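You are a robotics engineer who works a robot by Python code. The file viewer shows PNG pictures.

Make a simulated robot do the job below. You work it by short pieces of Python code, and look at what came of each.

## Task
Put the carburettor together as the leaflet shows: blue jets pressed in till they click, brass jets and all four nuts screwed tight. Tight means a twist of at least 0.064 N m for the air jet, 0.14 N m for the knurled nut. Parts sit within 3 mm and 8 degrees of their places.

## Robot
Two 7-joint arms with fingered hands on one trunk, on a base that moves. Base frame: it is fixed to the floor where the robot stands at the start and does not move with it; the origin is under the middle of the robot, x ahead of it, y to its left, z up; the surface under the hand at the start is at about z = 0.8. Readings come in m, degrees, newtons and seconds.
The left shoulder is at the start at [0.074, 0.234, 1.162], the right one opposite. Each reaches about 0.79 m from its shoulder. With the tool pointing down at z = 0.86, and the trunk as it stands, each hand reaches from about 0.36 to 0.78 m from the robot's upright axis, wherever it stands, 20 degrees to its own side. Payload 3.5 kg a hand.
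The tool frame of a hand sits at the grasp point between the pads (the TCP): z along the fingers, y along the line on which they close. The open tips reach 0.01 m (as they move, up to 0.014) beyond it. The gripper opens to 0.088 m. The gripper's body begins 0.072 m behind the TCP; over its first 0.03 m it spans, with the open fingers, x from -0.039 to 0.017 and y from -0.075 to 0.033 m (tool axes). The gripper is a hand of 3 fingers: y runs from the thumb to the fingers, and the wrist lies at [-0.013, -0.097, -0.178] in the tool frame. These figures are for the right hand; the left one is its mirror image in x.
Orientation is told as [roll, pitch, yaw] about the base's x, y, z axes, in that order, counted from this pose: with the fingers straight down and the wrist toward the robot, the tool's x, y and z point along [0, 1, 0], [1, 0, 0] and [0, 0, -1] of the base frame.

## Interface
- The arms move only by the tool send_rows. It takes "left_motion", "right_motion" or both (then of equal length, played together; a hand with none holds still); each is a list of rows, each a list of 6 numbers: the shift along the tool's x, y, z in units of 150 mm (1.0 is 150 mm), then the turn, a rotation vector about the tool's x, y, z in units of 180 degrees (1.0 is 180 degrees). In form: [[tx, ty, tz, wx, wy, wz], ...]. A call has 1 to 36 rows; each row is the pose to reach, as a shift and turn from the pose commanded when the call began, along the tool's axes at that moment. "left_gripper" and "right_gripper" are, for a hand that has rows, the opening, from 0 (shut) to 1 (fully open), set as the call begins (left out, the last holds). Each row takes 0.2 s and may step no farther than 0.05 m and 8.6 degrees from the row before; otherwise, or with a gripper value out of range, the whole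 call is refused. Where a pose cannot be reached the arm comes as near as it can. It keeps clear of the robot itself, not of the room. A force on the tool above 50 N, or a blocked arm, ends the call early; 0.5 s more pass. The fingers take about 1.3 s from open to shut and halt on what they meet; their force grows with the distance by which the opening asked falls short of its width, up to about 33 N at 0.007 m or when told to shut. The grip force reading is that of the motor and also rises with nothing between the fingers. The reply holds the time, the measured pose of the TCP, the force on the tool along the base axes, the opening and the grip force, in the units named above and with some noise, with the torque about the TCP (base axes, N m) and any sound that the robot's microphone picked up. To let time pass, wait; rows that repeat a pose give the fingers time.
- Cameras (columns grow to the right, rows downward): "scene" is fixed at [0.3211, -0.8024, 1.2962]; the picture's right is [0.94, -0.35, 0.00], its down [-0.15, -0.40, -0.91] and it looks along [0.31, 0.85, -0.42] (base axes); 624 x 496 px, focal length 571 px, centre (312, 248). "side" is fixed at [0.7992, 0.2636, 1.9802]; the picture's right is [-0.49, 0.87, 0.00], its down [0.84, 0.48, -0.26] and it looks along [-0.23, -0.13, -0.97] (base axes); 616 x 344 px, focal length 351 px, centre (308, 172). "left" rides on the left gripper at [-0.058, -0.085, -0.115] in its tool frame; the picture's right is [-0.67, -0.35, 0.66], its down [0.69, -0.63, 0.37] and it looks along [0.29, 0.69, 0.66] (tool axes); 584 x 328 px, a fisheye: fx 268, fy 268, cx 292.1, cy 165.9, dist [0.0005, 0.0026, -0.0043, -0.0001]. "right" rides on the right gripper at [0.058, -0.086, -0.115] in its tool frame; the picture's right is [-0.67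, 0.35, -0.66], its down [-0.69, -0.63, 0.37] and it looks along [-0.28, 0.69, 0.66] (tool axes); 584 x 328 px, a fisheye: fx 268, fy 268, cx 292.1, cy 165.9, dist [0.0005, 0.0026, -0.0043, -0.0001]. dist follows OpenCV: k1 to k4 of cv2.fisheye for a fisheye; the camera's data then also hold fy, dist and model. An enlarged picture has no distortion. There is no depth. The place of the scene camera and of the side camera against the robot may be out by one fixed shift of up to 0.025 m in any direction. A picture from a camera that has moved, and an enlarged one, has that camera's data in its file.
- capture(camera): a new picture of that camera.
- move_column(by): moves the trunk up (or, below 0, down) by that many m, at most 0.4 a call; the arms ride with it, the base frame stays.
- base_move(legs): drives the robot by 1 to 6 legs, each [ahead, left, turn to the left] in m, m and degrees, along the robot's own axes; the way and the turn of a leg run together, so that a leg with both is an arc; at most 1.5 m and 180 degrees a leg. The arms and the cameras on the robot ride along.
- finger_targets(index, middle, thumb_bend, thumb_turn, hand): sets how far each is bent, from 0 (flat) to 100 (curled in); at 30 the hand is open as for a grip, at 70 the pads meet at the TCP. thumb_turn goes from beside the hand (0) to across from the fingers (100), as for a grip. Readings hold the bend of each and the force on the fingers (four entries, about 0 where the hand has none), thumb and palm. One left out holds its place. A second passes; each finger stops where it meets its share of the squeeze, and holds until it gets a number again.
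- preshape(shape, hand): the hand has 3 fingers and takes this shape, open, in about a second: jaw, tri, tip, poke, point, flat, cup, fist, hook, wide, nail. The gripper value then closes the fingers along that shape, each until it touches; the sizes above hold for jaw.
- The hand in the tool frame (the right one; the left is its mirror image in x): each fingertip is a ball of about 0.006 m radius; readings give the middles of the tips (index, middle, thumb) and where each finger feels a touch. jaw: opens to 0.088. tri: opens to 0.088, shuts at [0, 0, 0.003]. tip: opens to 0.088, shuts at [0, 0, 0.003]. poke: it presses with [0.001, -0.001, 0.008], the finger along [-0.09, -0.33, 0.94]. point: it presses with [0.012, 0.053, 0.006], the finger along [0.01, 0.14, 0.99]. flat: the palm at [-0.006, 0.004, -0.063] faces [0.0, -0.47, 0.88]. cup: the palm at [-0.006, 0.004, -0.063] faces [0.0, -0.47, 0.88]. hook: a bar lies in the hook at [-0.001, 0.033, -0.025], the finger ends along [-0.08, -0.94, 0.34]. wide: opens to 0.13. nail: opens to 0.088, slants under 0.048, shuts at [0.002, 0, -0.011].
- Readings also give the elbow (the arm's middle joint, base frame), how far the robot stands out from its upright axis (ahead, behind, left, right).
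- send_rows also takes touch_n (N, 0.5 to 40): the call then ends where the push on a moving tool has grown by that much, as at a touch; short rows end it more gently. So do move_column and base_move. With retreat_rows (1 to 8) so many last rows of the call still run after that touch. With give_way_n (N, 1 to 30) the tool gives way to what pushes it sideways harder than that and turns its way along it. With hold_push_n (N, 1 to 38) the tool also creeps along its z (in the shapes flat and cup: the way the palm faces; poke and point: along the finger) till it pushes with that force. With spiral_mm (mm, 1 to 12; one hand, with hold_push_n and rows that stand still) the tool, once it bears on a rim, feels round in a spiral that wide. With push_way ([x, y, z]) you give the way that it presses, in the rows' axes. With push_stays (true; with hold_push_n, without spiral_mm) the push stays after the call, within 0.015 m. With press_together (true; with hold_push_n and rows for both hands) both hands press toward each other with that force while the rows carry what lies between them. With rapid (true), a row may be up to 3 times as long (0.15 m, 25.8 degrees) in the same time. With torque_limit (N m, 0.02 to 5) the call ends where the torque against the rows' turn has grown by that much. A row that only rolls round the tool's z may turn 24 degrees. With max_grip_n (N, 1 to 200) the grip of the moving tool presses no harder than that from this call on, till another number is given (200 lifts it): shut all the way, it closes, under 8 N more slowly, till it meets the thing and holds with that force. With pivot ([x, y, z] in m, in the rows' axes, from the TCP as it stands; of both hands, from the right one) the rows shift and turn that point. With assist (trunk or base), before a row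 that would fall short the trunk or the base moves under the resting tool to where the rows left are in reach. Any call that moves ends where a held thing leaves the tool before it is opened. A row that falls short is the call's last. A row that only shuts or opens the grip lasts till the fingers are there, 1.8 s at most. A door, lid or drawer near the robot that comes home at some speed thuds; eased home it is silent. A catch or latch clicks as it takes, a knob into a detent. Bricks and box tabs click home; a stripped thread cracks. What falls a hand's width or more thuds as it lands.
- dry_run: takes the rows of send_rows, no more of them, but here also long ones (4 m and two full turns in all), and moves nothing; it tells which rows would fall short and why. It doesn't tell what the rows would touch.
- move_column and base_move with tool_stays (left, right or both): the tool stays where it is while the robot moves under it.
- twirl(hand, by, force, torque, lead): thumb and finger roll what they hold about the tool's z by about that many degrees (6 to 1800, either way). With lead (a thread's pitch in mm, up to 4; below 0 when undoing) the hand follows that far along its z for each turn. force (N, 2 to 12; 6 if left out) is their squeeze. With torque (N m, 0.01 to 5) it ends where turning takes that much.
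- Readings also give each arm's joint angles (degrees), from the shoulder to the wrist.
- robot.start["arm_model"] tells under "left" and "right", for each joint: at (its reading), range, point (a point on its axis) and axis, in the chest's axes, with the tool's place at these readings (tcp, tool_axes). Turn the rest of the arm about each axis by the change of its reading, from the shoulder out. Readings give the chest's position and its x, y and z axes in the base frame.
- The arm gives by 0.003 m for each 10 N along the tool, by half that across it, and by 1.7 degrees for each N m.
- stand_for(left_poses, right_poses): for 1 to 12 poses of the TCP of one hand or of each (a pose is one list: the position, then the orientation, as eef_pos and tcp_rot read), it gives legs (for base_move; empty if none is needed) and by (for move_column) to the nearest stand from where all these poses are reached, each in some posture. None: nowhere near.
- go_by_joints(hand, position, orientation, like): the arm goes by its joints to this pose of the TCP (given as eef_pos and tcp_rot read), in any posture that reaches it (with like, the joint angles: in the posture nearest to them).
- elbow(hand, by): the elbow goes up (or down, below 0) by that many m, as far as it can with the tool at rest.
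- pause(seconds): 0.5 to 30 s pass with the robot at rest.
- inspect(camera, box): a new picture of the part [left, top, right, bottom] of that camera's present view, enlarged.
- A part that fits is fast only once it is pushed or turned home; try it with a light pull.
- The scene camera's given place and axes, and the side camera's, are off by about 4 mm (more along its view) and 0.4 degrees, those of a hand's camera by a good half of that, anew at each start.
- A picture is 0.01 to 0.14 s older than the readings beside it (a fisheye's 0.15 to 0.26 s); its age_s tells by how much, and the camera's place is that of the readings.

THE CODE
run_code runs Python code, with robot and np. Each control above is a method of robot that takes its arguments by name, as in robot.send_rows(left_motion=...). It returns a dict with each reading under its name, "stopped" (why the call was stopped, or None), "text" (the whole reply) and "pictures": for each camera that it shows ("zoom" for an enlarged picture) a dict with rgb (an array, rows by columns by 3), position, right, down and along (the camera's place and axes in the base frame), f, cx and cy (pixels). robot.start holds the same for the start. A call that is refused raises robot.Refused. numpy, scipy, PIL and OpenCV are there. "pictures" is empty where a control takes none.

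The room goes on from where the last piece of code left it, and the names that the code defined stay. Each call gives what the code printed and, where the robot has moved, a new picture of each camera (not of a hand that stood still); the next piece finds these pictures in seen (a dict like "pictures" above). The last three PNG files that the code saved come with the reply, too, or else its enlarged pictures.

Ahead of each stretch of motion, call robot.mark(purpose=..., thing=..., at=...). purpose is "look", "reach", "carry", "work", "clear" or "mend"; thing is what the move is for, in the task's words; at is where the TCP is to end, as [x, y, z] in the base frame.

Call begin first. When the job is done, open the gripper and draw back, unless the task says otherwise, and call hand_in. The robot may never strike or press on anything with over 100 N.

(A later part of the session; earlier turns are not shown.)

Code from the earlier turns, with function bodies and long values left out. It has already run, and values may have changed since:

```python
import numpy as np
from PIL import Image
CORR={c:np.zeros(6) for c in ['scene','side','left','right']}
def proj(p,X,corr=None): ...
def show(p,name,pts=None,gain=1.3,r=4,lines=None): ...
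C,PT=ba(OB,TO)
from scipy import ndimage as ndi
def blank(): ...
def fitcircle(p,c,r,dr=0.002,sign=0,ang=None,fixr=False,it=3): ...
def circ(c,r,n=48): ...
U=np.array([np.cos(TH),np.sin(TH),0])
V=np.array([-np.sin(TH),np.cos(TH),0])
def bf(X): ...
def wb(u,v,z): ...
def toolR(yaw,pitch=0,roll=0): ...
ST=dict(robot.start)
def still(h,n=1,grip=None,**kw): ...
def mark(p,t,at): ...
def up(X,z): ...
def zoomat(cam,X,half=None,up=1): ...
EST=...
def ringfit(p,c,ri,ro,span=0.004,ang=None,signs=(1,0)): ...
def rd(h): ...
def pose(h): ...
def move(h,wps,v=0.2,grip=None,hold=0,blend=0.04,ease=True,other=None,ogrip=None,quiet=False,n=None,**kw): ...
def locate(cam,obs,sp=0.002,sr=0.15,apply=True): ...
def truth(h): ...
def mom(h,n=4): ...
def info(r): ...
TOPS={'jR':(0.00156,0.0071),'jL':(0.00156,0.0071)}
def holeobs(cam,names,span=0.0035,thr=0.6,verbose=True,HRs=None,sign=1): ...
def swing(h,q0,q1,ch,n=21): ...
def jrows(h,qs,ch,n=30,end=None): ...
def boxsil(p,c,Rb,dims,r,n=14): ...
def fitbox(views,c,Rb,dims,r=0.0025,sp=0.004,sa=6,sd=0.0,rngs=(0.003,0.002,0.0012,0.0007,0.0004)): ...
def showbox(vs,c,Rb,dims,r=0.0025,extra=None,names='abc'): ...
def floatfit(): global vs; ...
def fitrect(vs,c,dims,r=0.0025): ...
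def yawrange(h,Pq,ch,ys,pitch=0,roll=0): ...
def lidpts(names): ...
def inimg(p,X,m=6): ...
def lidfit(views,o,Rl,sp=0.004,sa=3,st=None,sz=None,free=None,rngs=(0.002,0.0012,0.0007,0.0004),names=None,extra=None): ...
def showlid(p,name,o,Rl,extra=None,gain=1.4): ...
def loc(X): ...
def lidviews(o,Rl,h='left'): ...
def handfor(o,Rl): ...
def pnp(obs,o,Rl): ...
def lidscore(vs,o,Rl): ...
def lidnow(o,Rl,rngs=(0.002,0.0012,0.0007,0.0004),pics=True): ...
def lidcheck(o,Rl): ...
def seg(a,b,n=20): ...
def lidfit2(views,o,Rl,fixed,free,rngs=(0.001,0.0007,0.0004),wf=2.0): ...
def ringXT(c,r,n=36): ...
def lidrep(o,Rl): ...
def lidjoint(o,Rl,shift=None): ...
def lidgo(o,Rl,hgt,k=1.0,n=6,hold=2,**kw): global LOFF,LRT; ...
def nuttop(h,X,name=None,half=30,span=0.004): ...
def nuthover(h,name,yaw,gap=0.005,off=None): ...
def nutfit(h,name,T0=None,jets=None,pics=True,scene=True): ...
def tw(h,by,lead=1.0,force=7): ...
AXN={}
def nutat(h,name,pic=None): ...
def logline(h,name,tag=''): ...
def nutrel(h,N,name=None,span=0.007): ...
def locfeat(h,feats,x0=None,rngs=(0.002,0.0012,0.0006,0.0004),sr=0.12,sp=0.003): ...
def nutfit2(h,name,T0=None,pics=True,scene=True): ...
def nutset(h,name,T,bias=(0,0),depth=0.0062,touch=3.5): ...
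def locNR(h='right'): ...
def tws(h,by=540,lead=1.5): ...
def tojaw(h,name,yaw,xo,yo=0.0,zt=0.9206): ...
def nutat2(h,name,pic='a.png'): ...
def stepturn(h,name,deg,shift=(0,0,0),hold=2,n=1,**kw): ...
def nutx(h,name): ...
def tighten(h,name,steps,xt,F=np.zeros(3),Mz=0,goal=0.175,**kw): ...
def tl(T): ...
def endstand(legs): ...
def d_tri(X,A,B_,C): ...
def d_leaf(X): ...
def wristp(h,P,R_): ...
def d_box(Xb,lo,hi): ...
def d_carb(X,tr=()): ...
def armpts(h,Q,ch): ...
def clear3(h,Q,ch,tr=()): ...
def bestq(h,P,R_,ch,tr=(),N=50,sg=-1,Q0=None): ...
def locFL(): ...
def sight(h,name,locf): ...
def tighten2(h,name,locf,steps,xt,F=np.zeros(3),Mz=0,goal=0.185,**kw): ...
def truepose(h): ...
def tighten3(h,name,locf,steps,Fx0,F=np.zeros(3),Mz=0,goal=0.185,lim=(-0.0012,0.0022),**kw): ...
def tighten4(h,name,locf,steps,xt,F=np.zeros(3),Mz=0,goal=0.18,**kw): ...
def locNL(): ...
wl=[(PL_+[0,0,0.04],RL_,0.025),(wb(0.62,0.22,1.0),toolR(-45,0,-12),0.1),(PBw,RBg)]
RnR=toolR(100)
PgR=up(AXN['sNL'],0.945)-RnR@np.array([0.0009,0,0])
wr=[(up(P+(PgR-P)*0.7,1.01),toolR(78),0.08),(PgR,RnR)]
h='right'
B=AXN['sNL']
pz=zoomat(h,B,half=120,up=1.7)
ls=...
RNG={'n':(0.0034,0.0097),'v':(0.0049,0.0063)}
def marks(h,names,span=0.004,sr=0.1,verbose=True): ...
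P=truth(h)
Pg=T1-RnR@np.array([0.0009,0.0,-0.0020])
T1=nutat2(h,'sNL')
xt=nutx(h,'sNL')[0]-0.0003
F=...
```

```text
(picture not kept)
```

```python
x=marks(h,['vL','bL','nFL','nNL']); P=truth(h); R_=pose(h)[1]; print('by sight',((AXN['sNL']-P)@R_*1000).round(1),'commanded?',((AXN['sNL']-pose(h)[0])@R_*1000).round(1))
pz=zoomat(h,AXN['sNL']-[0,0,0.004],half=40,up=1.3); show(pz,'a.png',P+np.array(ST[h+'_fingertips'])@R_.T,lines=[circ(AXN['sNL'],0.0101)],gain=1.8)
print(ST[h+'_touch'],ST[h+'_bend'])
```

```text
vL score 1.89 d [ 3.92 -1.26] r 6.35 e 0.03 True
    nFL score 1.65 d [ 3.04 -1.73] r 3.38 e 0.01 True
    nNL score 1.03 d [ 3.54 -0.87] r 3.4 e 0.07 True
   used ['vL', 'bL', 'nFL', 'nNL']
  locate right dpos(bench) [-3.23  1.46 -0.79] drot [-0.08 -0.28 -0.05] res mm 0.31
by sight [-1.3 -1.1 -3.5] commanded? [ 2.   0.1 -2.7]
[[0.0002, 0.0092, 0.0034], [-0.0071, 0.0069, 0.0029], [-0.0008, -0.0088, 0.0023]] [66.0, 66.0, 63.0, 100.0]
at 1127 s; pictures: a.png
```

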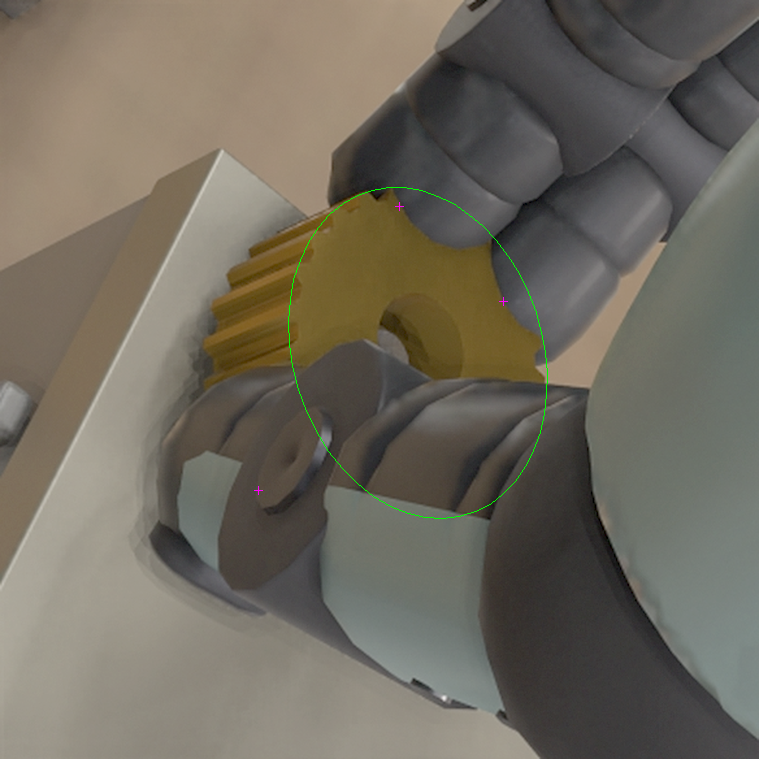

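```python
r=stepturn(h,'sNL',2.5); F,Mz=logline(h,'sNL')
if abs(F[0])<13 and nutx(h,'sNL')[0]>-0.0042:
    m=mom(h,2); F,Mz=logline(h,'sNL')
blank()
```

```text
yaw 83.5 rdyaw 83.9 nut [-2.9 -0.3 -1.9] Ft [10.   2.2 -0.2] Mz 0.15 ff [17.3, 10.0, 22.1] tips [[3.4, 10.9], [-9.7, 12.1], [1.2, -12.0]]
  Mz [ 0.15 -0.03  0.01] mean [0.017 0.007 0.043] F [-5.96, -6.52, 0.29]
 yaw 83.5 rdyaw 83.7 nut [-1.   1.9 -3. ] Ft [ 7.2 -5.1 -0.3] Mz 0.01 ff [17.0, 14.2, 19.8] tips [[10.1, 8.0], [-10.5, 11.7], [0.8, -9.1]]
at 1129 s; pictures: scene, right, side, z.png
```

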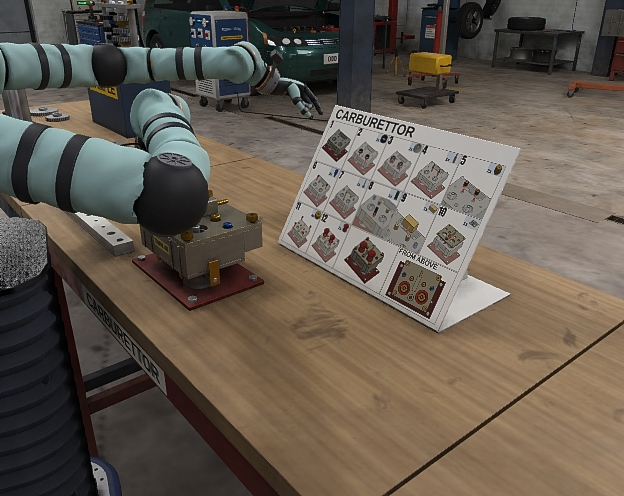

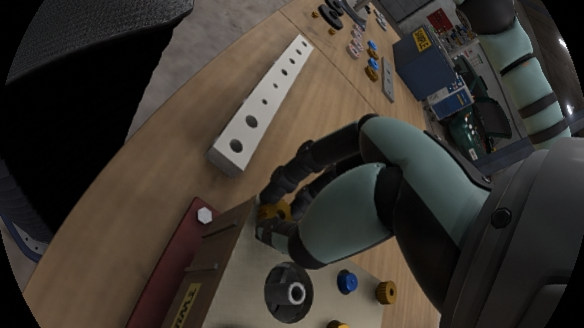

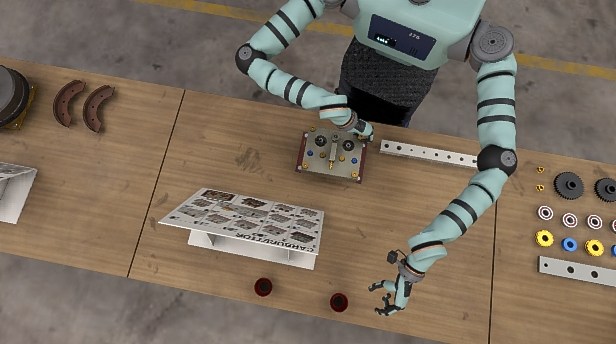

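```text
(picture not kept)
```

```python
mark('mend','knurled nut 4',pose(h)[0])
r=still(h,1,grip=0.030,max_grip_n=200)
Rn=toolR(97); Pg=AXN['sNL']-Rn@np.array([0.0018,0.0,-0.0020])
r=move(h,[(Pg,Rn)],n=5,hold=3)
x=marks(h,['nNL','vL','bL','nFL']); T1=nutat2(h,'sNL'); print((nutx(h,'sNL')*1000).round(1),ST[h+'_fingertips'])
```

```text
> right_mean force: [-0.29, -1.11, 0.39]
  > stops so far: 1
R t=1131.1 est [0.4186 0.0677 0.9197] rd-est [-2.5 -1.4  0.4] [-0.   0.1  0.1] F [-0.2, 0.5, 0.3] M [0.0, -0.01, 0.02] open 0.0301 gf 0.2 ff [0.0, 0.0, 0.1, 0.0, 0.0, 0.1] q [ 72  44 -62 119 105 -72   6] elz 1.07
  > right_mean force: [-0.2, 0.05, 0.27]
  > stops so far: 1
R t=1132.8 est [0.4184 0.0682 0.9204] rd-est [-1.5  0.6 -0.2] [-0.1 -0.   0.1] F [-0.3, 0.6, -0.1] M [0.01, 0.01, 0.02] open 0.0309 gf 0.0 ff [0.1, 0.0, 0.0, 0.0, 0.0, 0.1] q [ 73  41 -62 113 117 -77 -10] elz 1.07
    nNL score 1.42 d [-0.4   0.36] r 3.35 e 0.02 True
    vL score 1.83 d [-0.17  0.01] r 6.32 e 0.04 True
    nFL score 1.38 d [-2.08 -0.1 ] r 3.35 e 0.01 True
   used ['nNL', 'vL', 'bL', 'nFL']
  locate right dpos(bench) [ 0.1  -0.66  0.56] drot [-0.01 -0.28  0.13] res mm 0.67
  nut-axis [-0.08  0.04  0.  ] in tool [ 1.9  0.7 -1.4]
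[ 0.4 -0.8 -2.2] [[0.0051, 0.0212, 0.0032], [-0.009, 0.0209, 0.0026], [0.0, -0.0219, 0.0021]]
at 1133 s; pictures: scene, right, side, a.png
```

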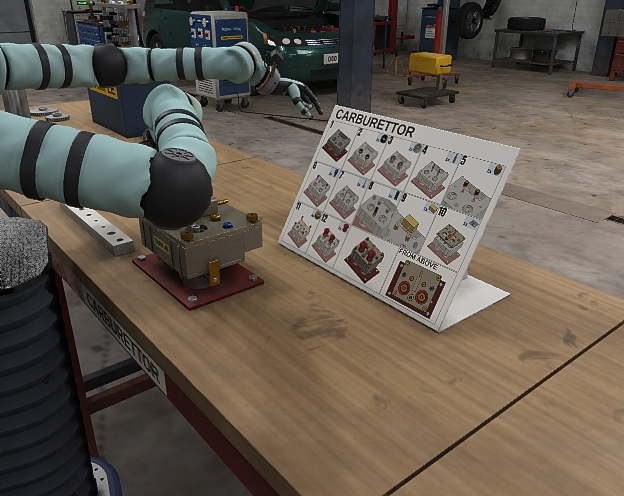

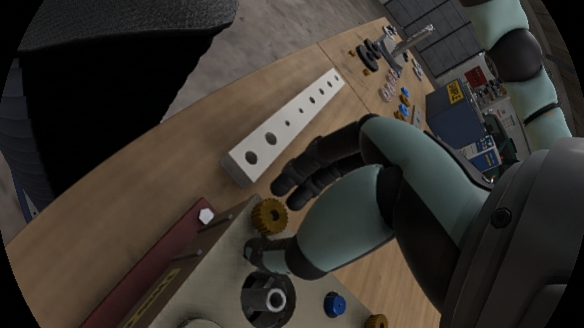

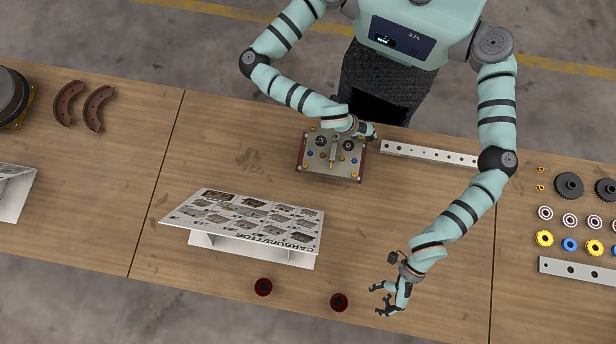

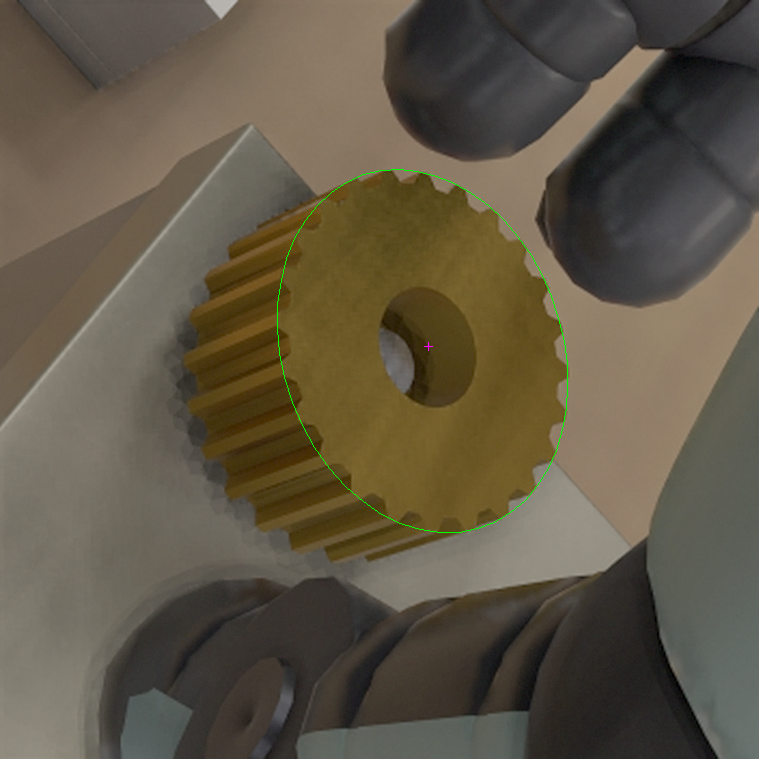

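```python
EST[h]=(truth(h),pose(h)[1]); CORR.pop((h,round(ST['time'],2)),None)
mark('work','knurled nut 4',pose(h)[0])
r=still(h,1,grip=0.0,max_grip_n=17); F,Mz=logline(h,'sNL','shut')
locA=lambda: marks('right',['vL','bL','nFL'],verbose=False)
print((sight(h,'sNL',locA)*1000).round(1))
def step5(h,name,locf,xt,deg,F,**kw):
    t=sight(h,name,locf); sh=np.clip([0.4*(t[0]-xt),F[1]*0.00012,F[2]*0.0003],-0.0005,0.0005)
    r=stepturn(h,name,deg,shift=sh,**kw); F,Mz=logline(h,name); t=sight(h,name,locf); Mz=Mz-(-t[0]*F[1]+t[1]*F[0])
    print('     by sight',(t*1000).round(1),'twist at the nut',round(Mz,3),'gf',ST[h+'_gripper_force']); return F,Mz,t
xt=sight(h,'sNL',locA)[0]
for i in range(2): F,Mz,t=step5(h,'sNL',locA,xt,4,F)
blank()
```

```text
> right_mean force: [-0.2, 0.65, 0.06]
  > right_touch: [[0.0032, 0.0087, 0.0029], [-0.0064, 0.0073, 0.0024], [0.0009, -0.0088, 0.0031]]
  > stops so far: 1
R t=1134.1 est [0.4185 0.0676 0.921 ] rd-est [-1.5  1.8 -0.7] [-0.2  0.   0.1] F [-0.7, 1.2, 0.0] M [0.0, 0.0, 0.01] open 0.0131 gf 11.5 ff [4.0, 1.2, 0.0, 0.1, 4.6, 0.0] q [ 73  41 -62 113 117 -77 -10] elz 1.07
shut yaw 97.0 rdyaw 97.1 nut [ 0.5 -1.3 -2.1] Ft [-0.1  0.7 -0.1] Mz 0.01 ff [4.0, 1.2, 4.6] tips [[5.6, 12.7], [-9.4, 11.0], [0.4, -13.9]]
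[0.6 0.8 0.3]
 yaw 93.0 rdyaw 93.1 nut [ 0.6 -0.4 -2.1] Ft [-2.   1.9 -0.2] Mz 0.03 ff [11.9, 4.7, 13.5] tips [[6.3, 13.3], [-8.8, 9.8], [-0.8, -11.4]]
     by sight [0.2 1.5 0.5] twist at the nut 0.033 gf 17.0
 yaw 89.0 rdyaw 89.2 nut [ 1.1  0.8 -1. ] Ft [-3.1  1.5  0.1] Mz -0.02 ff [13.1, 3.3, 15.3] tips [[7.2, 11.4], [-10.4, 8.7], [-1.6, -11.1]]
     by sight [1.  1.2 0.1] twist at the nut -0.015 gf 17.0
at 1136 s; pictures: scene, right, side, z.png
```

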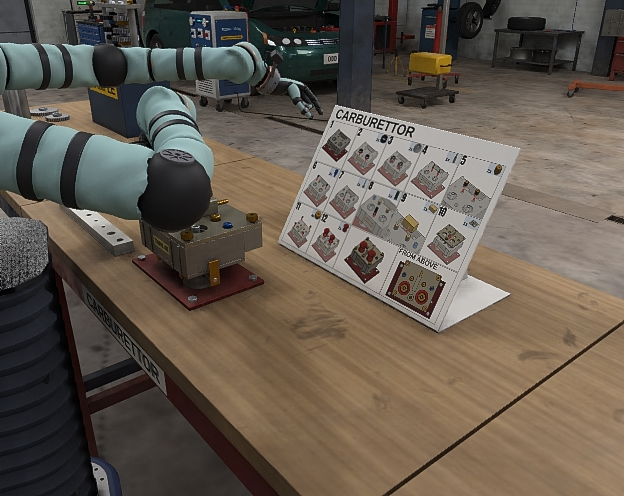

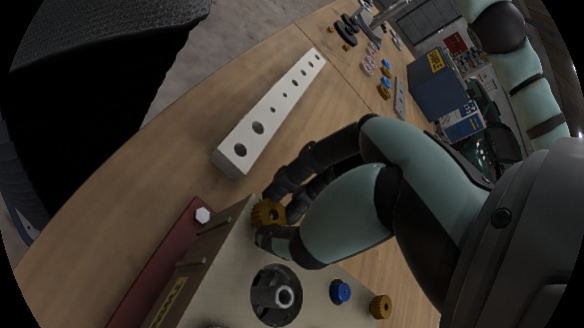

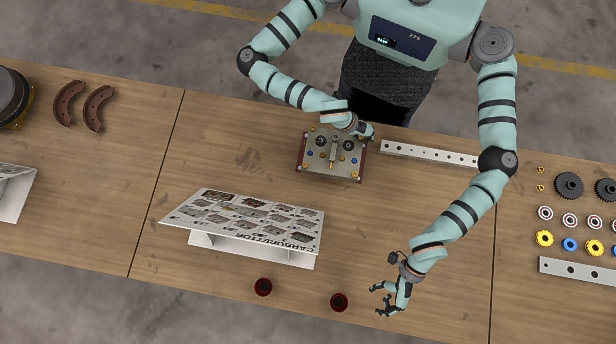

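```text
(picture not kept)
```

```python
for i in range(4):
    F,Mz,t=step5(h,'sNL',locA,xt,5,F)
    if Mz>0.07 or abs(F[0])>5 or abs(t[0]-xt)>0.0015: break
blank()
```

```text
yaw 84.0 rdyaw 84.0 nut [ 0.9  0.7 -1. ] Ft [-2.4  0.5 -0.2] Mz 0.08 ff [14.2, 3.1, 16.0] tips [[7.0, 11.8], [-10.4, 8.7], [-3.0, -11.9]]
     by sight [ 0.7  1.5 -0.7] twist at the nut 0.084 gf 17.2
at 1137 s; pictures: scene, right, side, z.png
```

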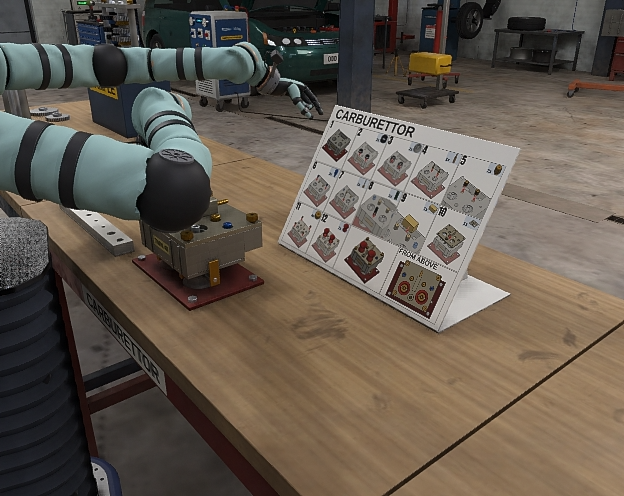

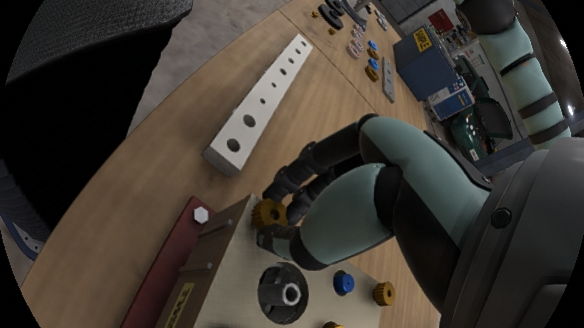

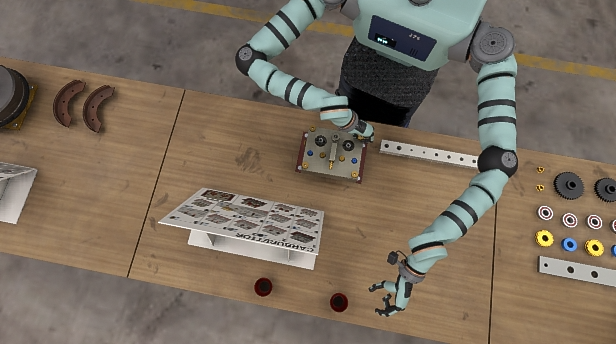

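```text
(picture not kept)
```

```python
xt2=xt-0.0005
for i in range(4):
    F,Mz,t=step5(h,'sNL',locA,xt2,3.5,F,**({'max_grip_n':26} if i==0 else {}))
    if Mz>0.18 or abs(F[0])>6 or abs(t[0]-xt2)>0.0018: break
blank()
```

```text
yaw 80.5 rdyaw 80.8 nut [ 1.2  0.3 -0.9] Ft [-3.9  0.1 -0.4] Mz 0.14 ff [26.7, 12.1, 26.0] tips [[5.5, 11.8], [-8.4, 8.2], [-3.0, -11.9]]
     by sight [0.5 1.9 0.8] twist at the nut 0.147 gf 26.1
 yaw 77.0 rdyaw 77.3 nut [ 1.1  0.4 -0.9] Ft [-4.4  1.2 -0.9] Mz 0.17 ff [29.6, 15.1, 26.5] tips [[5.9, 12.2], [-8.4, 8.2], [-3.0, -11.9]]
     by sight [0.3 1.5 1.1] twist at the nut 0.177 gf 25.6
 yaw 73.5 rdyaw 74.1 nut [ 1.3  0.9 -0.7] Ft [-4.4  1.  -0.2] Mz 0.22 ff [29.6, 11.7, 28.0] tips [[5.3, 12.8], [-8.4, 8.2], [-2.5, -11.4]]
     by sight [-0.1  2.   2. ] twist at the nut 0.229 gf 26.2
at 1139 s; pictures: scene, right, side, z.png
```

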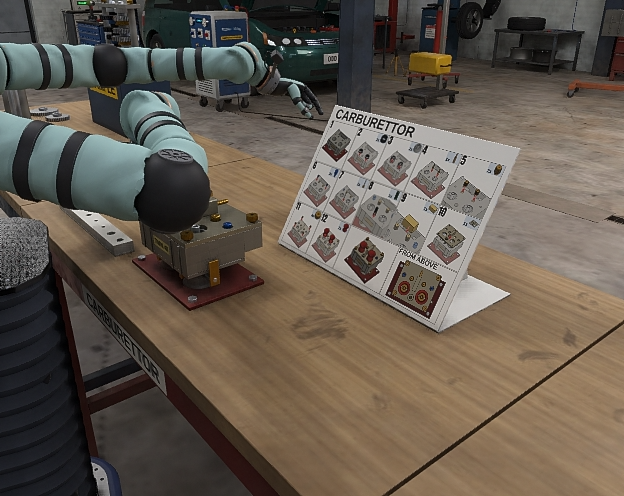

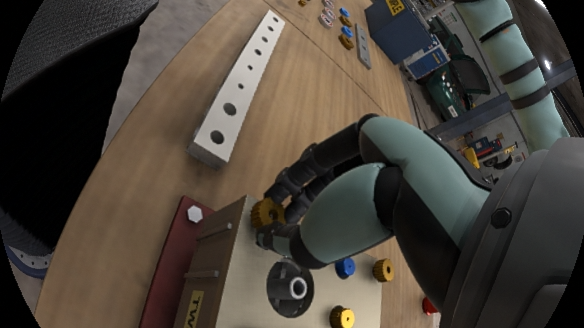

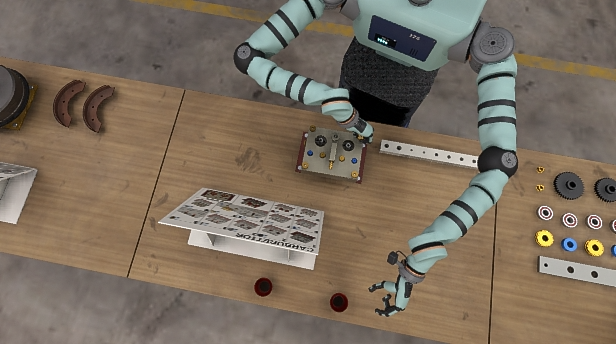

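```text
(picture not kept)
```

```python
def knurl(h,name,tag):
    marks(h,['vL','bL','nFL'],verbose=False) if name=='sNL' else None
    T0=AXN[name]; p=zoomat(h,T0,half=30,up=1.3)
    c_,s=ringfit(p,T0,0.0097,0.0034,span=0.003,signs=(0,0)); c_,r_,e=fitcircle(p,c_,0.0034,dr=0.0006,sign=0)
    A=np.radians(np.arange(0,360,0.5)); rr=np.linspace(0.008,0.0112,40)
    X=c_+rr[:,None,None]*(np.cos(A)[None,:,None]*U+np.sin(A)[None,:,None]*V); uv=proj(p,X.reshape(-1,3))
    im=np.stack([ndi.map_coordinates(p['rgb'][...,k].astype(float),[uv[:,1]-.5,uv[:,0]-.5],order=1) for k in range(3)],-1).reshape(40,-1,3)
    return (255*(im/255)**0.6).astype(np.uint8)[::-1]
k1=knurl(h,'sNL','before')
mark('clear','knurled nut 4',pose(h)[0]+[0,0,0.025])
r=still(h,1,grip=0.032,max_grip_n=200)
k2=knurl(h,'sNL','after')
Image.fromarray(np.concatenate([k1,k2])).resize((1440,240)).save('a.png')
```

```text
locate right dpos(bench) [-1.93 -1.52  2.91] drot [-0.   -0.09 -0.09] res mm 0.36
  > right_mean force: [-0.75, 0.49, -0.63]
  > stops so far: 1
R t=1140.5 est [0.4179 0.0676 0.9215] rd-est [-0.4 -0.8  0.8] [ 0.2 -0.3  0.6] F [0.3, -0.4, -1.2] M [0.0, -0.01, -0.01] open 0.033 gf 0.0 ff [0.1, 0.0, 0.0, 0.0, 0.0, 0.1] q [ 73  45 -63 123  96 -70  20] elz 1.08
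  locate right dpos(bench) [-1.98 -1.7   2.95] drot [-0.   -0.08 -0.09] res mm 0.3
at 1141 s; pictures: scene, right, side, a.png
```

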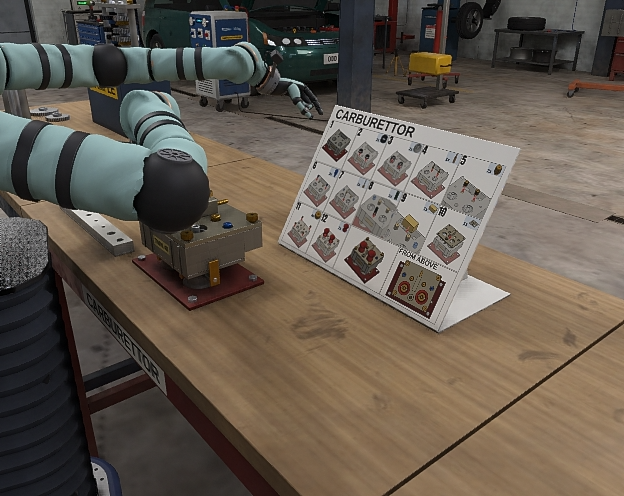

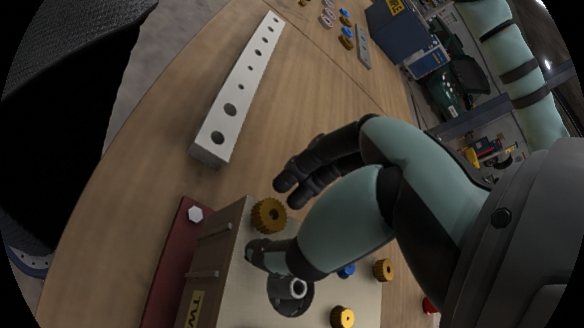

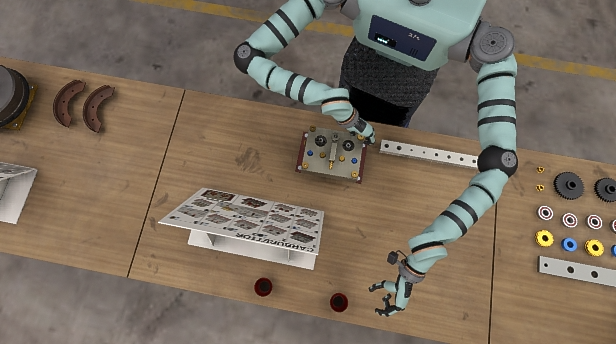

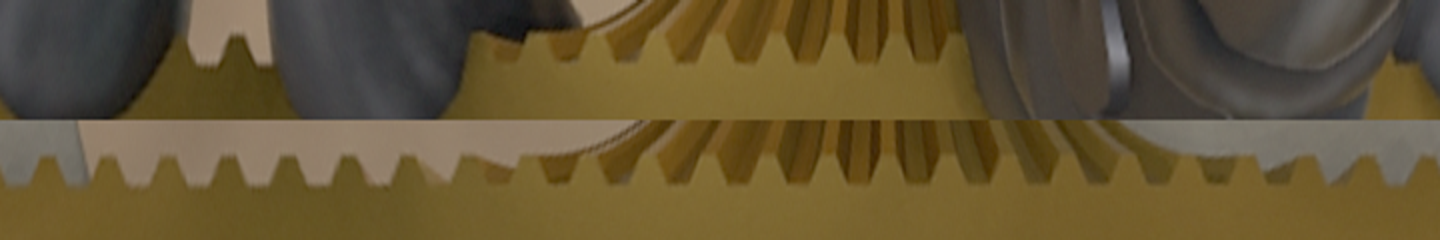

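```python
P,R_=pose(h); P=rd(h)[0]*0.5+P*0.5; EST[h]=(P,R_); CORR.pop((h,round(ST['time'],2)),None)
Rn=toolR(88); Pg=AXN['sFL']-Rn@np.array([0.0018,0.0,-0.0020]); Ph=up(Pg,0.940)
mark('reach','knurled nut 3',Pg)
r=move(h,[(up(P,0.948),R_,0.015),(up(Pg,0.950),Rn,0.012),(Ph,Rn)],v=0.16,hold=3)
x=marks(h,['nFL','vL','bL','jL','nNL']); T1=nutat2(h,'sFL')
```

```text
> right_mean force: [0.21, 0.02, -0.19]
  > stops so far: 1
R t=1142.6 est [0.5443 0.068  0.94  ] rd-est [-0.7  1.9  1.2] [-0.4 -0.1 -0. ] F [-0.3, 0.7, 0.4] M [-0.01, 0.01, 0.01] open 0.0329 gf 0.1 ff [0.1, 0.1, 0.0, 0.1, 0.0, 0.0] q [ 81  31 -59  83 122 -81 -17] elz 1.09
    nFL score 1.24 d [-0.38 -0.65] r 3.34 e 0.02 True
    vL score 2.0 d [ 1.72 -0.86] r 6.26 e 0.02 True
    nNL score 1.58 d [ 1.35 -0.62] r 3.35 e 0.01 True
   used ['nFL', 'vL', 'bL', 'jL', 'nNL']
  locate right dpos(bench) [-0.54 -0.36  1.86] drot [ 0.1  -0.05  0.03] res mm 1.18
  nut-axis [-0.08 -0.01  0.  ] in tool [ 1.3  0.4 19.4]
at 1143 s; pictures: scene, right, side, a.png
```

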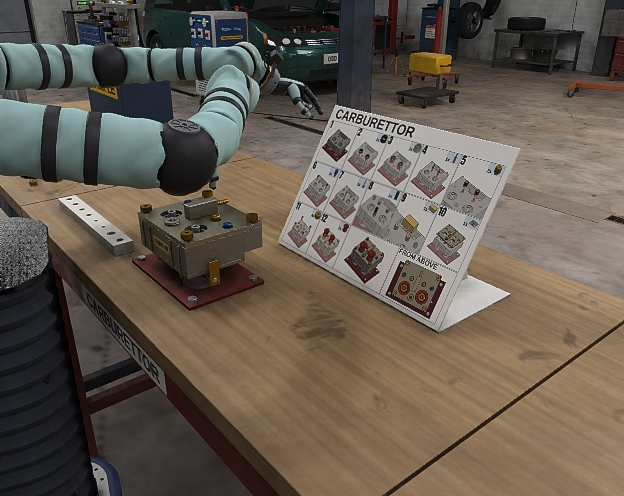

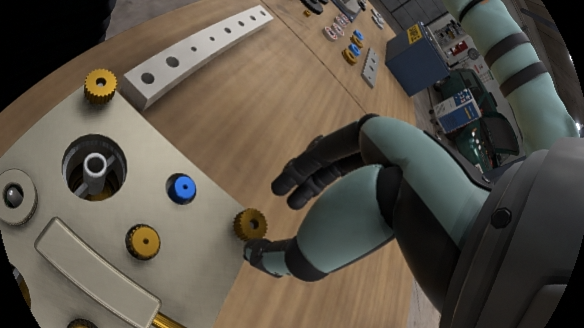

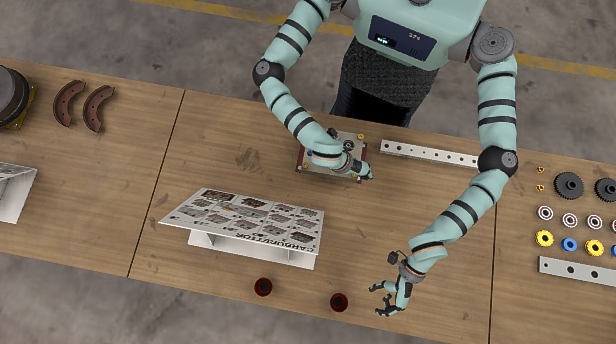

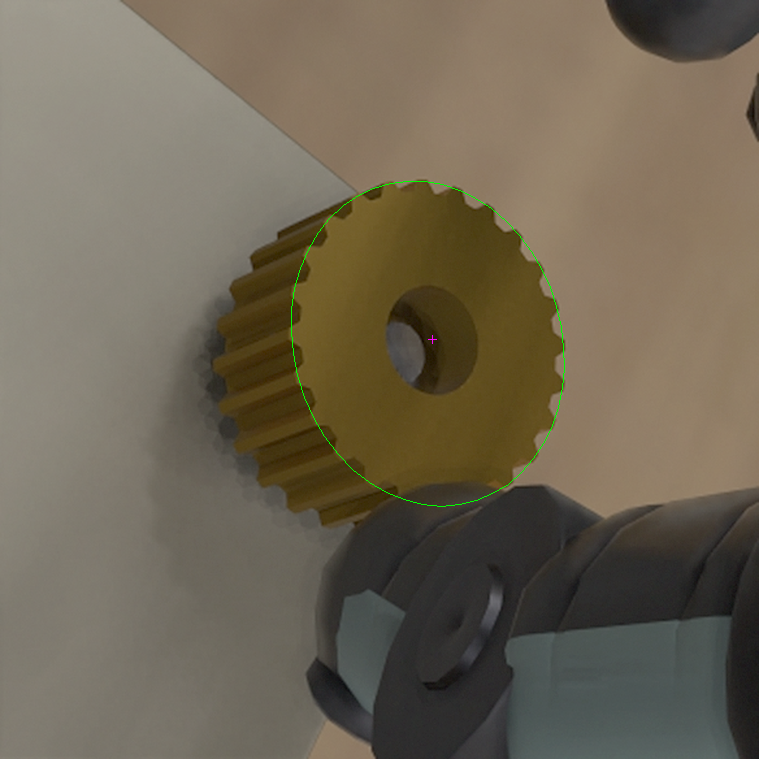

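```python
PT['vL']=PT['vL']+wb(0.0003,-0.0003,0)
locB=lambda: marks('right',['bL','jL','vL','nNL'],verbose=False,sr=0.12)
x=locB(); T1=nutat2(h,'sFL'); AXN['sFL']=T1.copy(); EST[h]=(truth(h),Rn); print(bf(truth(h)),bf(rd(h)[0]))
Pg=T1-Rn@np.array([0.0018,0.0003,-0.0017])
r=move(h,[(up(Pg,Pg[2]+0.010),Rn,0.005),(Pg,Rn)],n=5,hold=3)
x=locB(); T1=nutat2(h,'sFL')
```

```text
locate right dpos(bench) [-0.57 -0.22  1.64] drot [ 0.14 -0.04  0.01] res mm 0.65
  nut-axis [-0.22 -0.01  0.  ] in tool [ 1.5  0.2 19.2]
[0.5432 0.0675 0.9433] [0.5437 0.0699 0.9412]
  > right_mean force: [-0.05, 0.46, -0.1]
  > stops so far: 1
R t=1144.3 est [0.5441 0.0677 0.9208] rd-est [ 0.3  0.2 -1.6] [-0.3 -0.1 -0.1] F [-0.7, 0.4, -0.6] M [-0.02, -0.01, -0.03] open 0.0329 gf 0.1 ff [0.0, 0.0, 0.0, 0.1, 0.0, 0.0] q [ 79  30 -60  83 120 -80 -19] elz 1.08
  locate right dpos(bench) [-0.86 -0.35 -0.71] drot [ 0.16 -0.05  0.06] res mm 0.66
  nut-axis [-0.09 -0.    0.  ] in tool [ 1.   0.7 -2.4]
at 1144 s; pictures: scene, right, side, a.png
```

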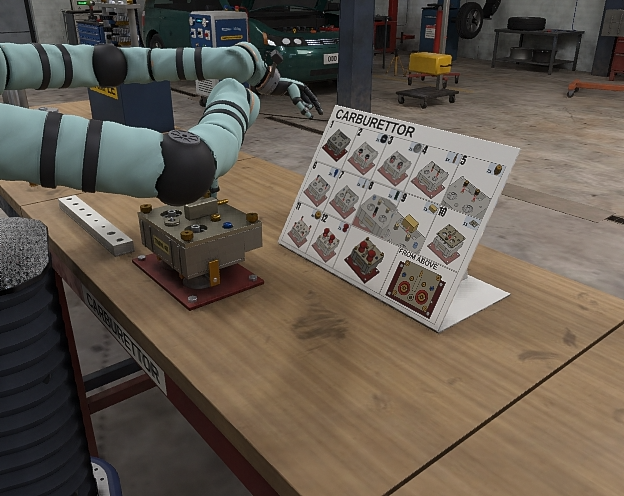

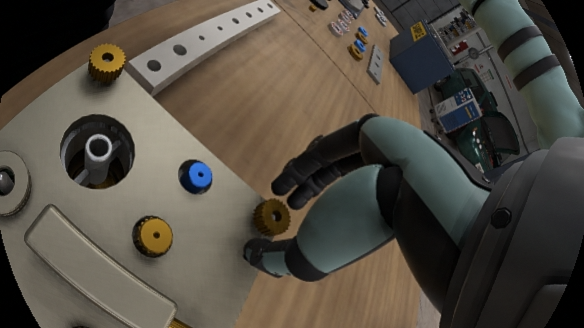

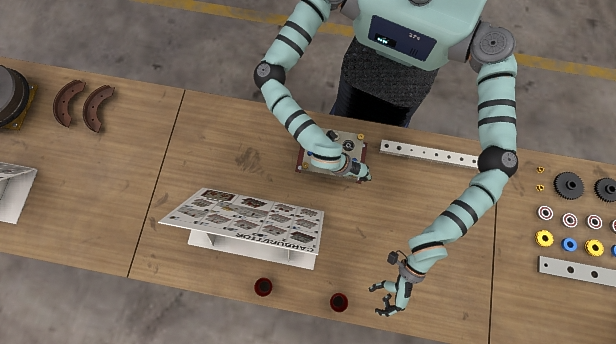

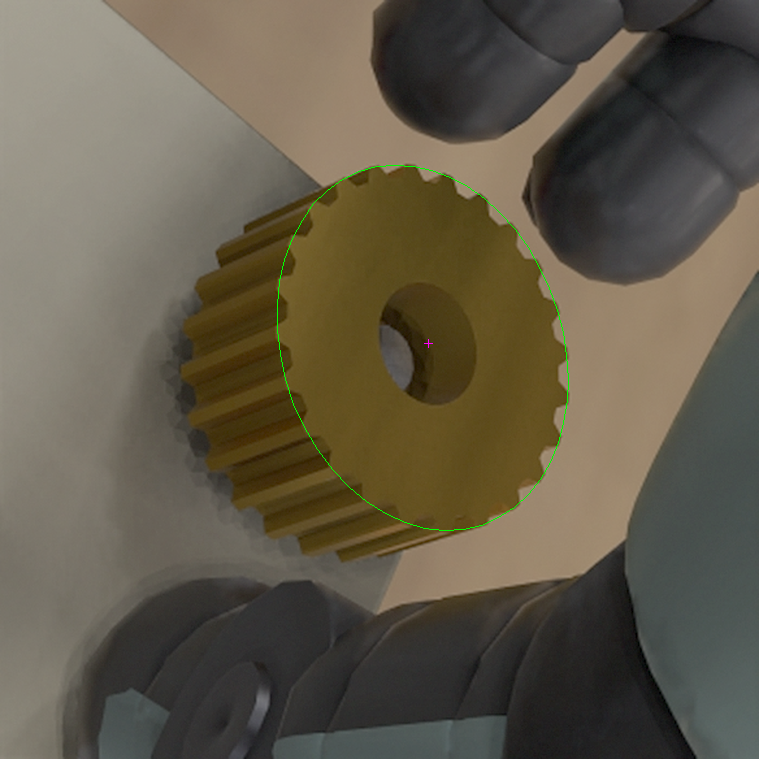

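```python
P=truth(h); R_=pose(h)[1]; EST[h]=(P,R_); AXN['sFL']=T1.copy(); CORR.pop((h,round(ST['time'],2)),None)
Pg=P+R_@np.array([-0.0007,0.0002,-0.0005]); mark('work','knurled nut 3',Pg)
r=move(h,[(Pg,R_)],n=2,hold=1,quiet=True)
r=still(h,1,grip=0.0,max_grip_n=17); F,Mz=logline(h,'sFL','shut')
t=sight(h,'sFL',locB); print((t*1000).round(1)); xt=0.0017
for i in range(5):
    F,Mz,t=step5(h,'sFL',locB,xt,4.5,F)
    if Mz>0.07 or abs(F[0])>5 or abs(t[0]-xt)>0.0015: break
blank()
```

```text
> right_mean force: [0.01, 0.35, 0.16]
  > stops so far: 1
R t=1146.3 est [0.544  0.0675 0.9205] rd-est [ 1.3  1.4 -1.2] [-0.3 -0.1 -0.1] F [0.7, 1.0, 0.5] M [-0.02, -0.04, 0.01] open 0.0155 gf 0.1 ff [0.2, 0.1, 0.0, 0.1, 0.0, 0.0] q [ 79  30 -60  82 120 -80 -19] elz 1.08
shut yaw 88.0 rdyaw 87.9 nut [ 3.  -1.  -3.2] Ft [-0.1  0.3 -0.2] Mz 0.01 ff [0.2, 0.1, 0.0] tips [[5.0, 14.9], [-8.5, 9.2], [-0.3, -17.9]]
[ 2.5  0.4 -1.6]
 yaw 83.5 rdyaw 83.4 nut [ 2.9 -1.1 -3.3] Ft [-1.3  1.2 -0.3] Mz -0.02 ff [8.1, 5.4, 11.0] tips [[4.0, 12.5], [-8.9, 7.1], [-0.2, -14.2]]
     by sight [ 2.3  0.4 -2.1] twist at the nut -0.017 gf 17.4
 yaw 79.0 rdyaw 79.1 nut [ 2.9 -1.2 -2.2] Ft [-4.2  1.4 -0.7] Mz 0.0 ff [10.1, 6.2, 14.6] tips [[6.0, 11.4], [-8.9, 7.1], [-1.6, -12.8]]
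     by sight [ 2.2  0.5 -1.8] twist at the nut 0.005 gf 17.4
 yaw 74.5 rdyaw 74.4 nut [ 2.5 -1.4 -2.2] Ft [-3.5  1.2 -0. ] Mz 0.03 ff [9.7, 5.1, 14.3] tips [[6.1, 10.6], [-10.5, 7.5], [-1.8, -13.2]]
     by sight [ 1.8  0.3 -1.7] twist at the nut 0.034 gf 16.5
 yaw 70.0 rdyaw 70.1 nut [ 3.1 -1.4 -2.4] Ft [-4.1 -0.5  0. ] Mz 0.05 ff [10.7, 5.2, 14.5] tips [[6.1, 10.6], [-10.0, 5.2], [-1.8, -13.2]]
     by sight [ 2.3  0.3 -2.1] twist at the nut 0.05 gf 16.8
 yaw 65.5 rdyaw 65.8 nut [ 1.4 -0.6 -3.6] Ft [-6.4  1.1 -0. ] Mz 0.07 ff [11.2, 6.4, 14.8] tips [[6.1, 10.6], [-10.3, 5.5], [-1.8, -13.2]]
     by sight [ 2.4  0.5 -2. ] twist at the nut 0.076 gf 16.9
at 1151 s; pictures: scene, right, side, z.png
```

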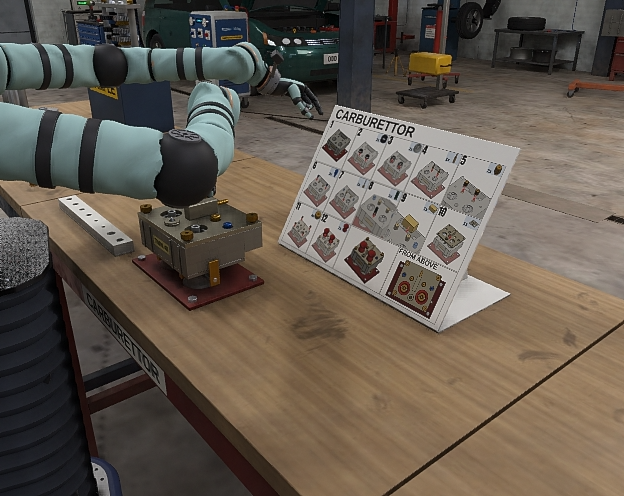

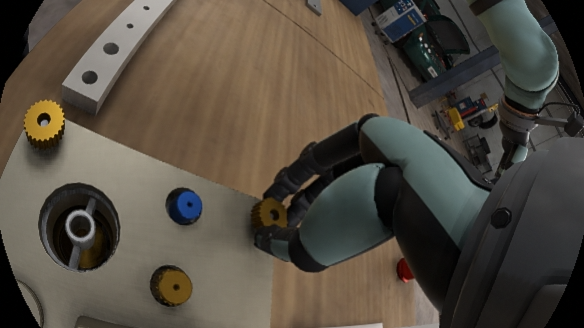

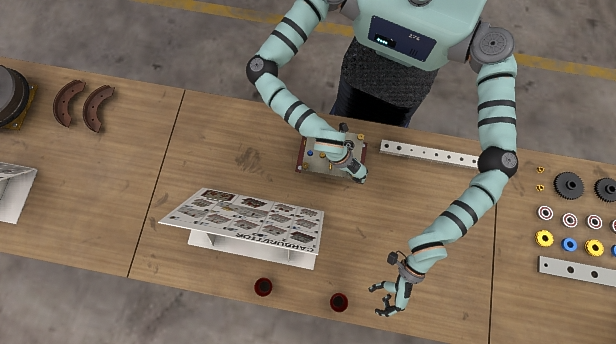

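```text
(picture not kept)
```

```python
xt2=0.0024
for i in range(4):
    F,Mz,t=step5(h,'sFL',locB,xt2,4,F,**({'max_grip_n':26} if i==0 else {}))
    if Mz>0.18 or abs(F[0])>10 or abs(t[0]-xt2)>0.0015: break
blank()
```

```text
yaw 61.5 rdyaw 61.8 nut [ 2.  -1.3 -3. ] Ft [-6.6  0.8 -0.1] Mz 0.13 ff [19.3, 10.5, 25.2] tips [[4.6, 11.1], [-9.5, 6.1], [-2.0, -12.2]]
     by sight [ 2.7  0.3 -2. ] twist at the nut 0.134 gf 26.4
 yaw 57.5 rdyaw 57.8 nut [ 2.1 -1.1 -3. ] Ft [-5.6  0.   0.1] Mz 0.1 ff [20.7, 6.1, 24.8] tips [[5.0, 12.4], [-9.9, 1.9], [-2.0, -12.2]]
     by sight [ 3.2  0.6 -2.4] twist at the nut 0.103 gf 26.1
 yaw 53.5 rdyaw 53.9 nut [ 1.5 -1.  -2.9] Ft [-7.9  0.5 -0.3] Mz 0.16 ff [21.2, 6.5, 25.1] tips [[5.0, 12.4], [-9.6, 2.8], [-2.0, -12.2]]
     by sight [ 2.8  0.8 -2.7] twist at the nut 0.168 gf 26.7
 yaw 49.5 rdyaw 49.8 nut [ 1.8 -1.2 -2.9] Ft [-6.3 -0.6 -0.1] Mz 0.16 ff [20.7, 4.9, 25.6] tips [[5.0, 12.4], [-9.6, 2.8], [-2.0, -12.2]]
     by sight [ 2.8  0.7 -2.7] twist at the nut 0.162 gf 25.8
at 1154 s; pictures: scene, right, side, z.png
```

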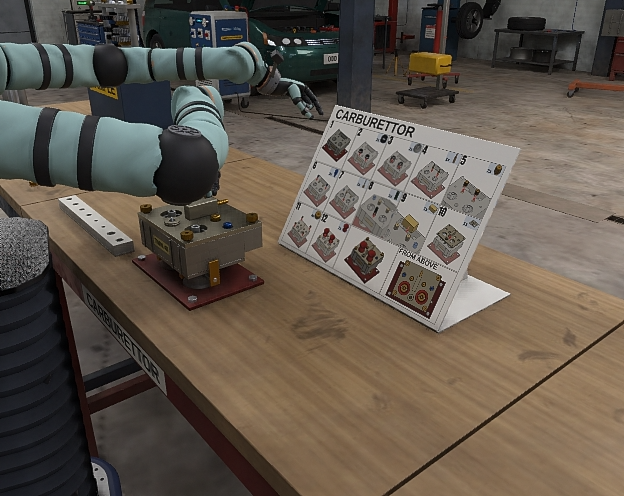

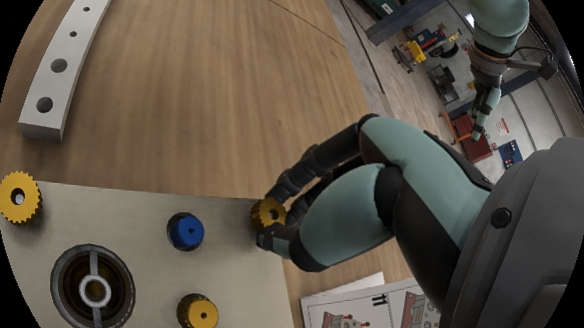

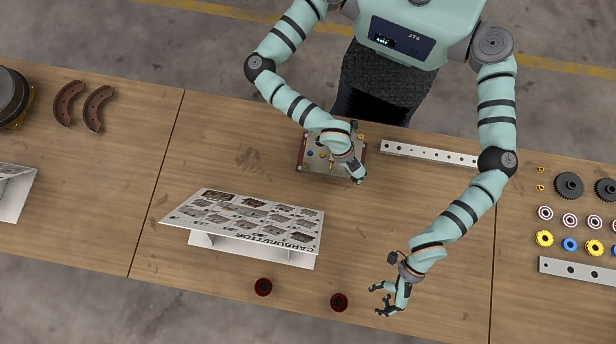

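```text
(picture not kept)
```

```python
for i in range(2):
    F,Mz,t=step5(h,'sFL',locB,0.0026,4,F)
    if Mz>0.205 or abs(F[0])>10 or abs(t[0]-0.0026)>0.0015: break
blank()
```

```text
yaw 45.5 rdyaw 46.0 nut [ 1.9  0.4 -3.6] Ft [-7.8  0.5 -0.3] Mz 0.16 ff [20.9, 5.2, 25.8] tips [[6.6, 11.9], [-9.6, 2.8], [-1.8, -11.2]]
     by sight [ 3.2  0.9 -2.7] twist at the nut 0.169 gf 26.0
 yaw 41.5 rdyaw 41.9 nut [ 1.9  0.3 -3.6] Ft [-6.9  0.5 -0.3] Mz 0.21 ff [22.8, 5.5, 27.6] tips [[4.6, 11.6], [-9.6, 2.8], [-2.5, -12.3]]
     by sight [ 3.1  0.5 -2.5] twist at the nut 0.215 gf 26.1
at 1155 s; pictures: scene, right, side, z.png
```

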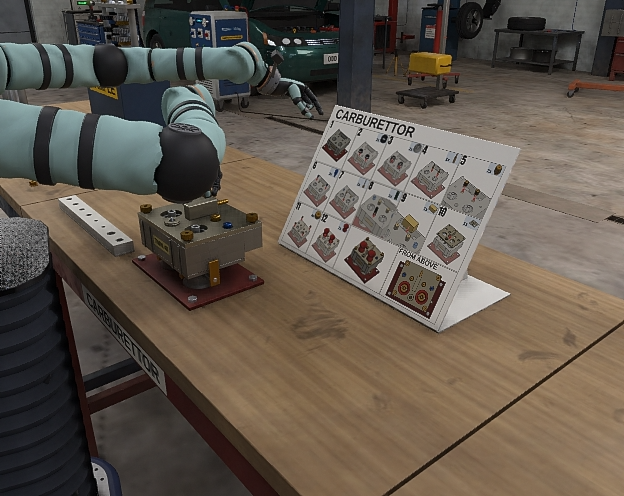

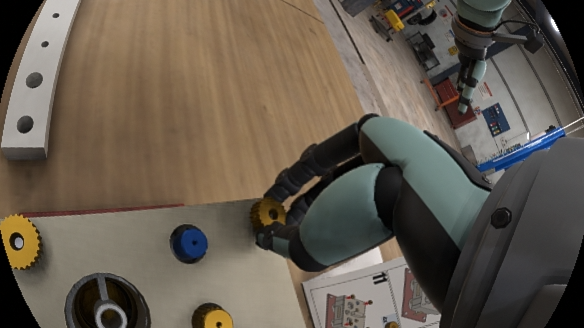

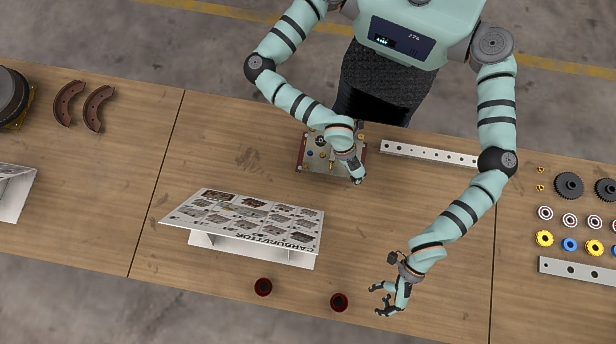

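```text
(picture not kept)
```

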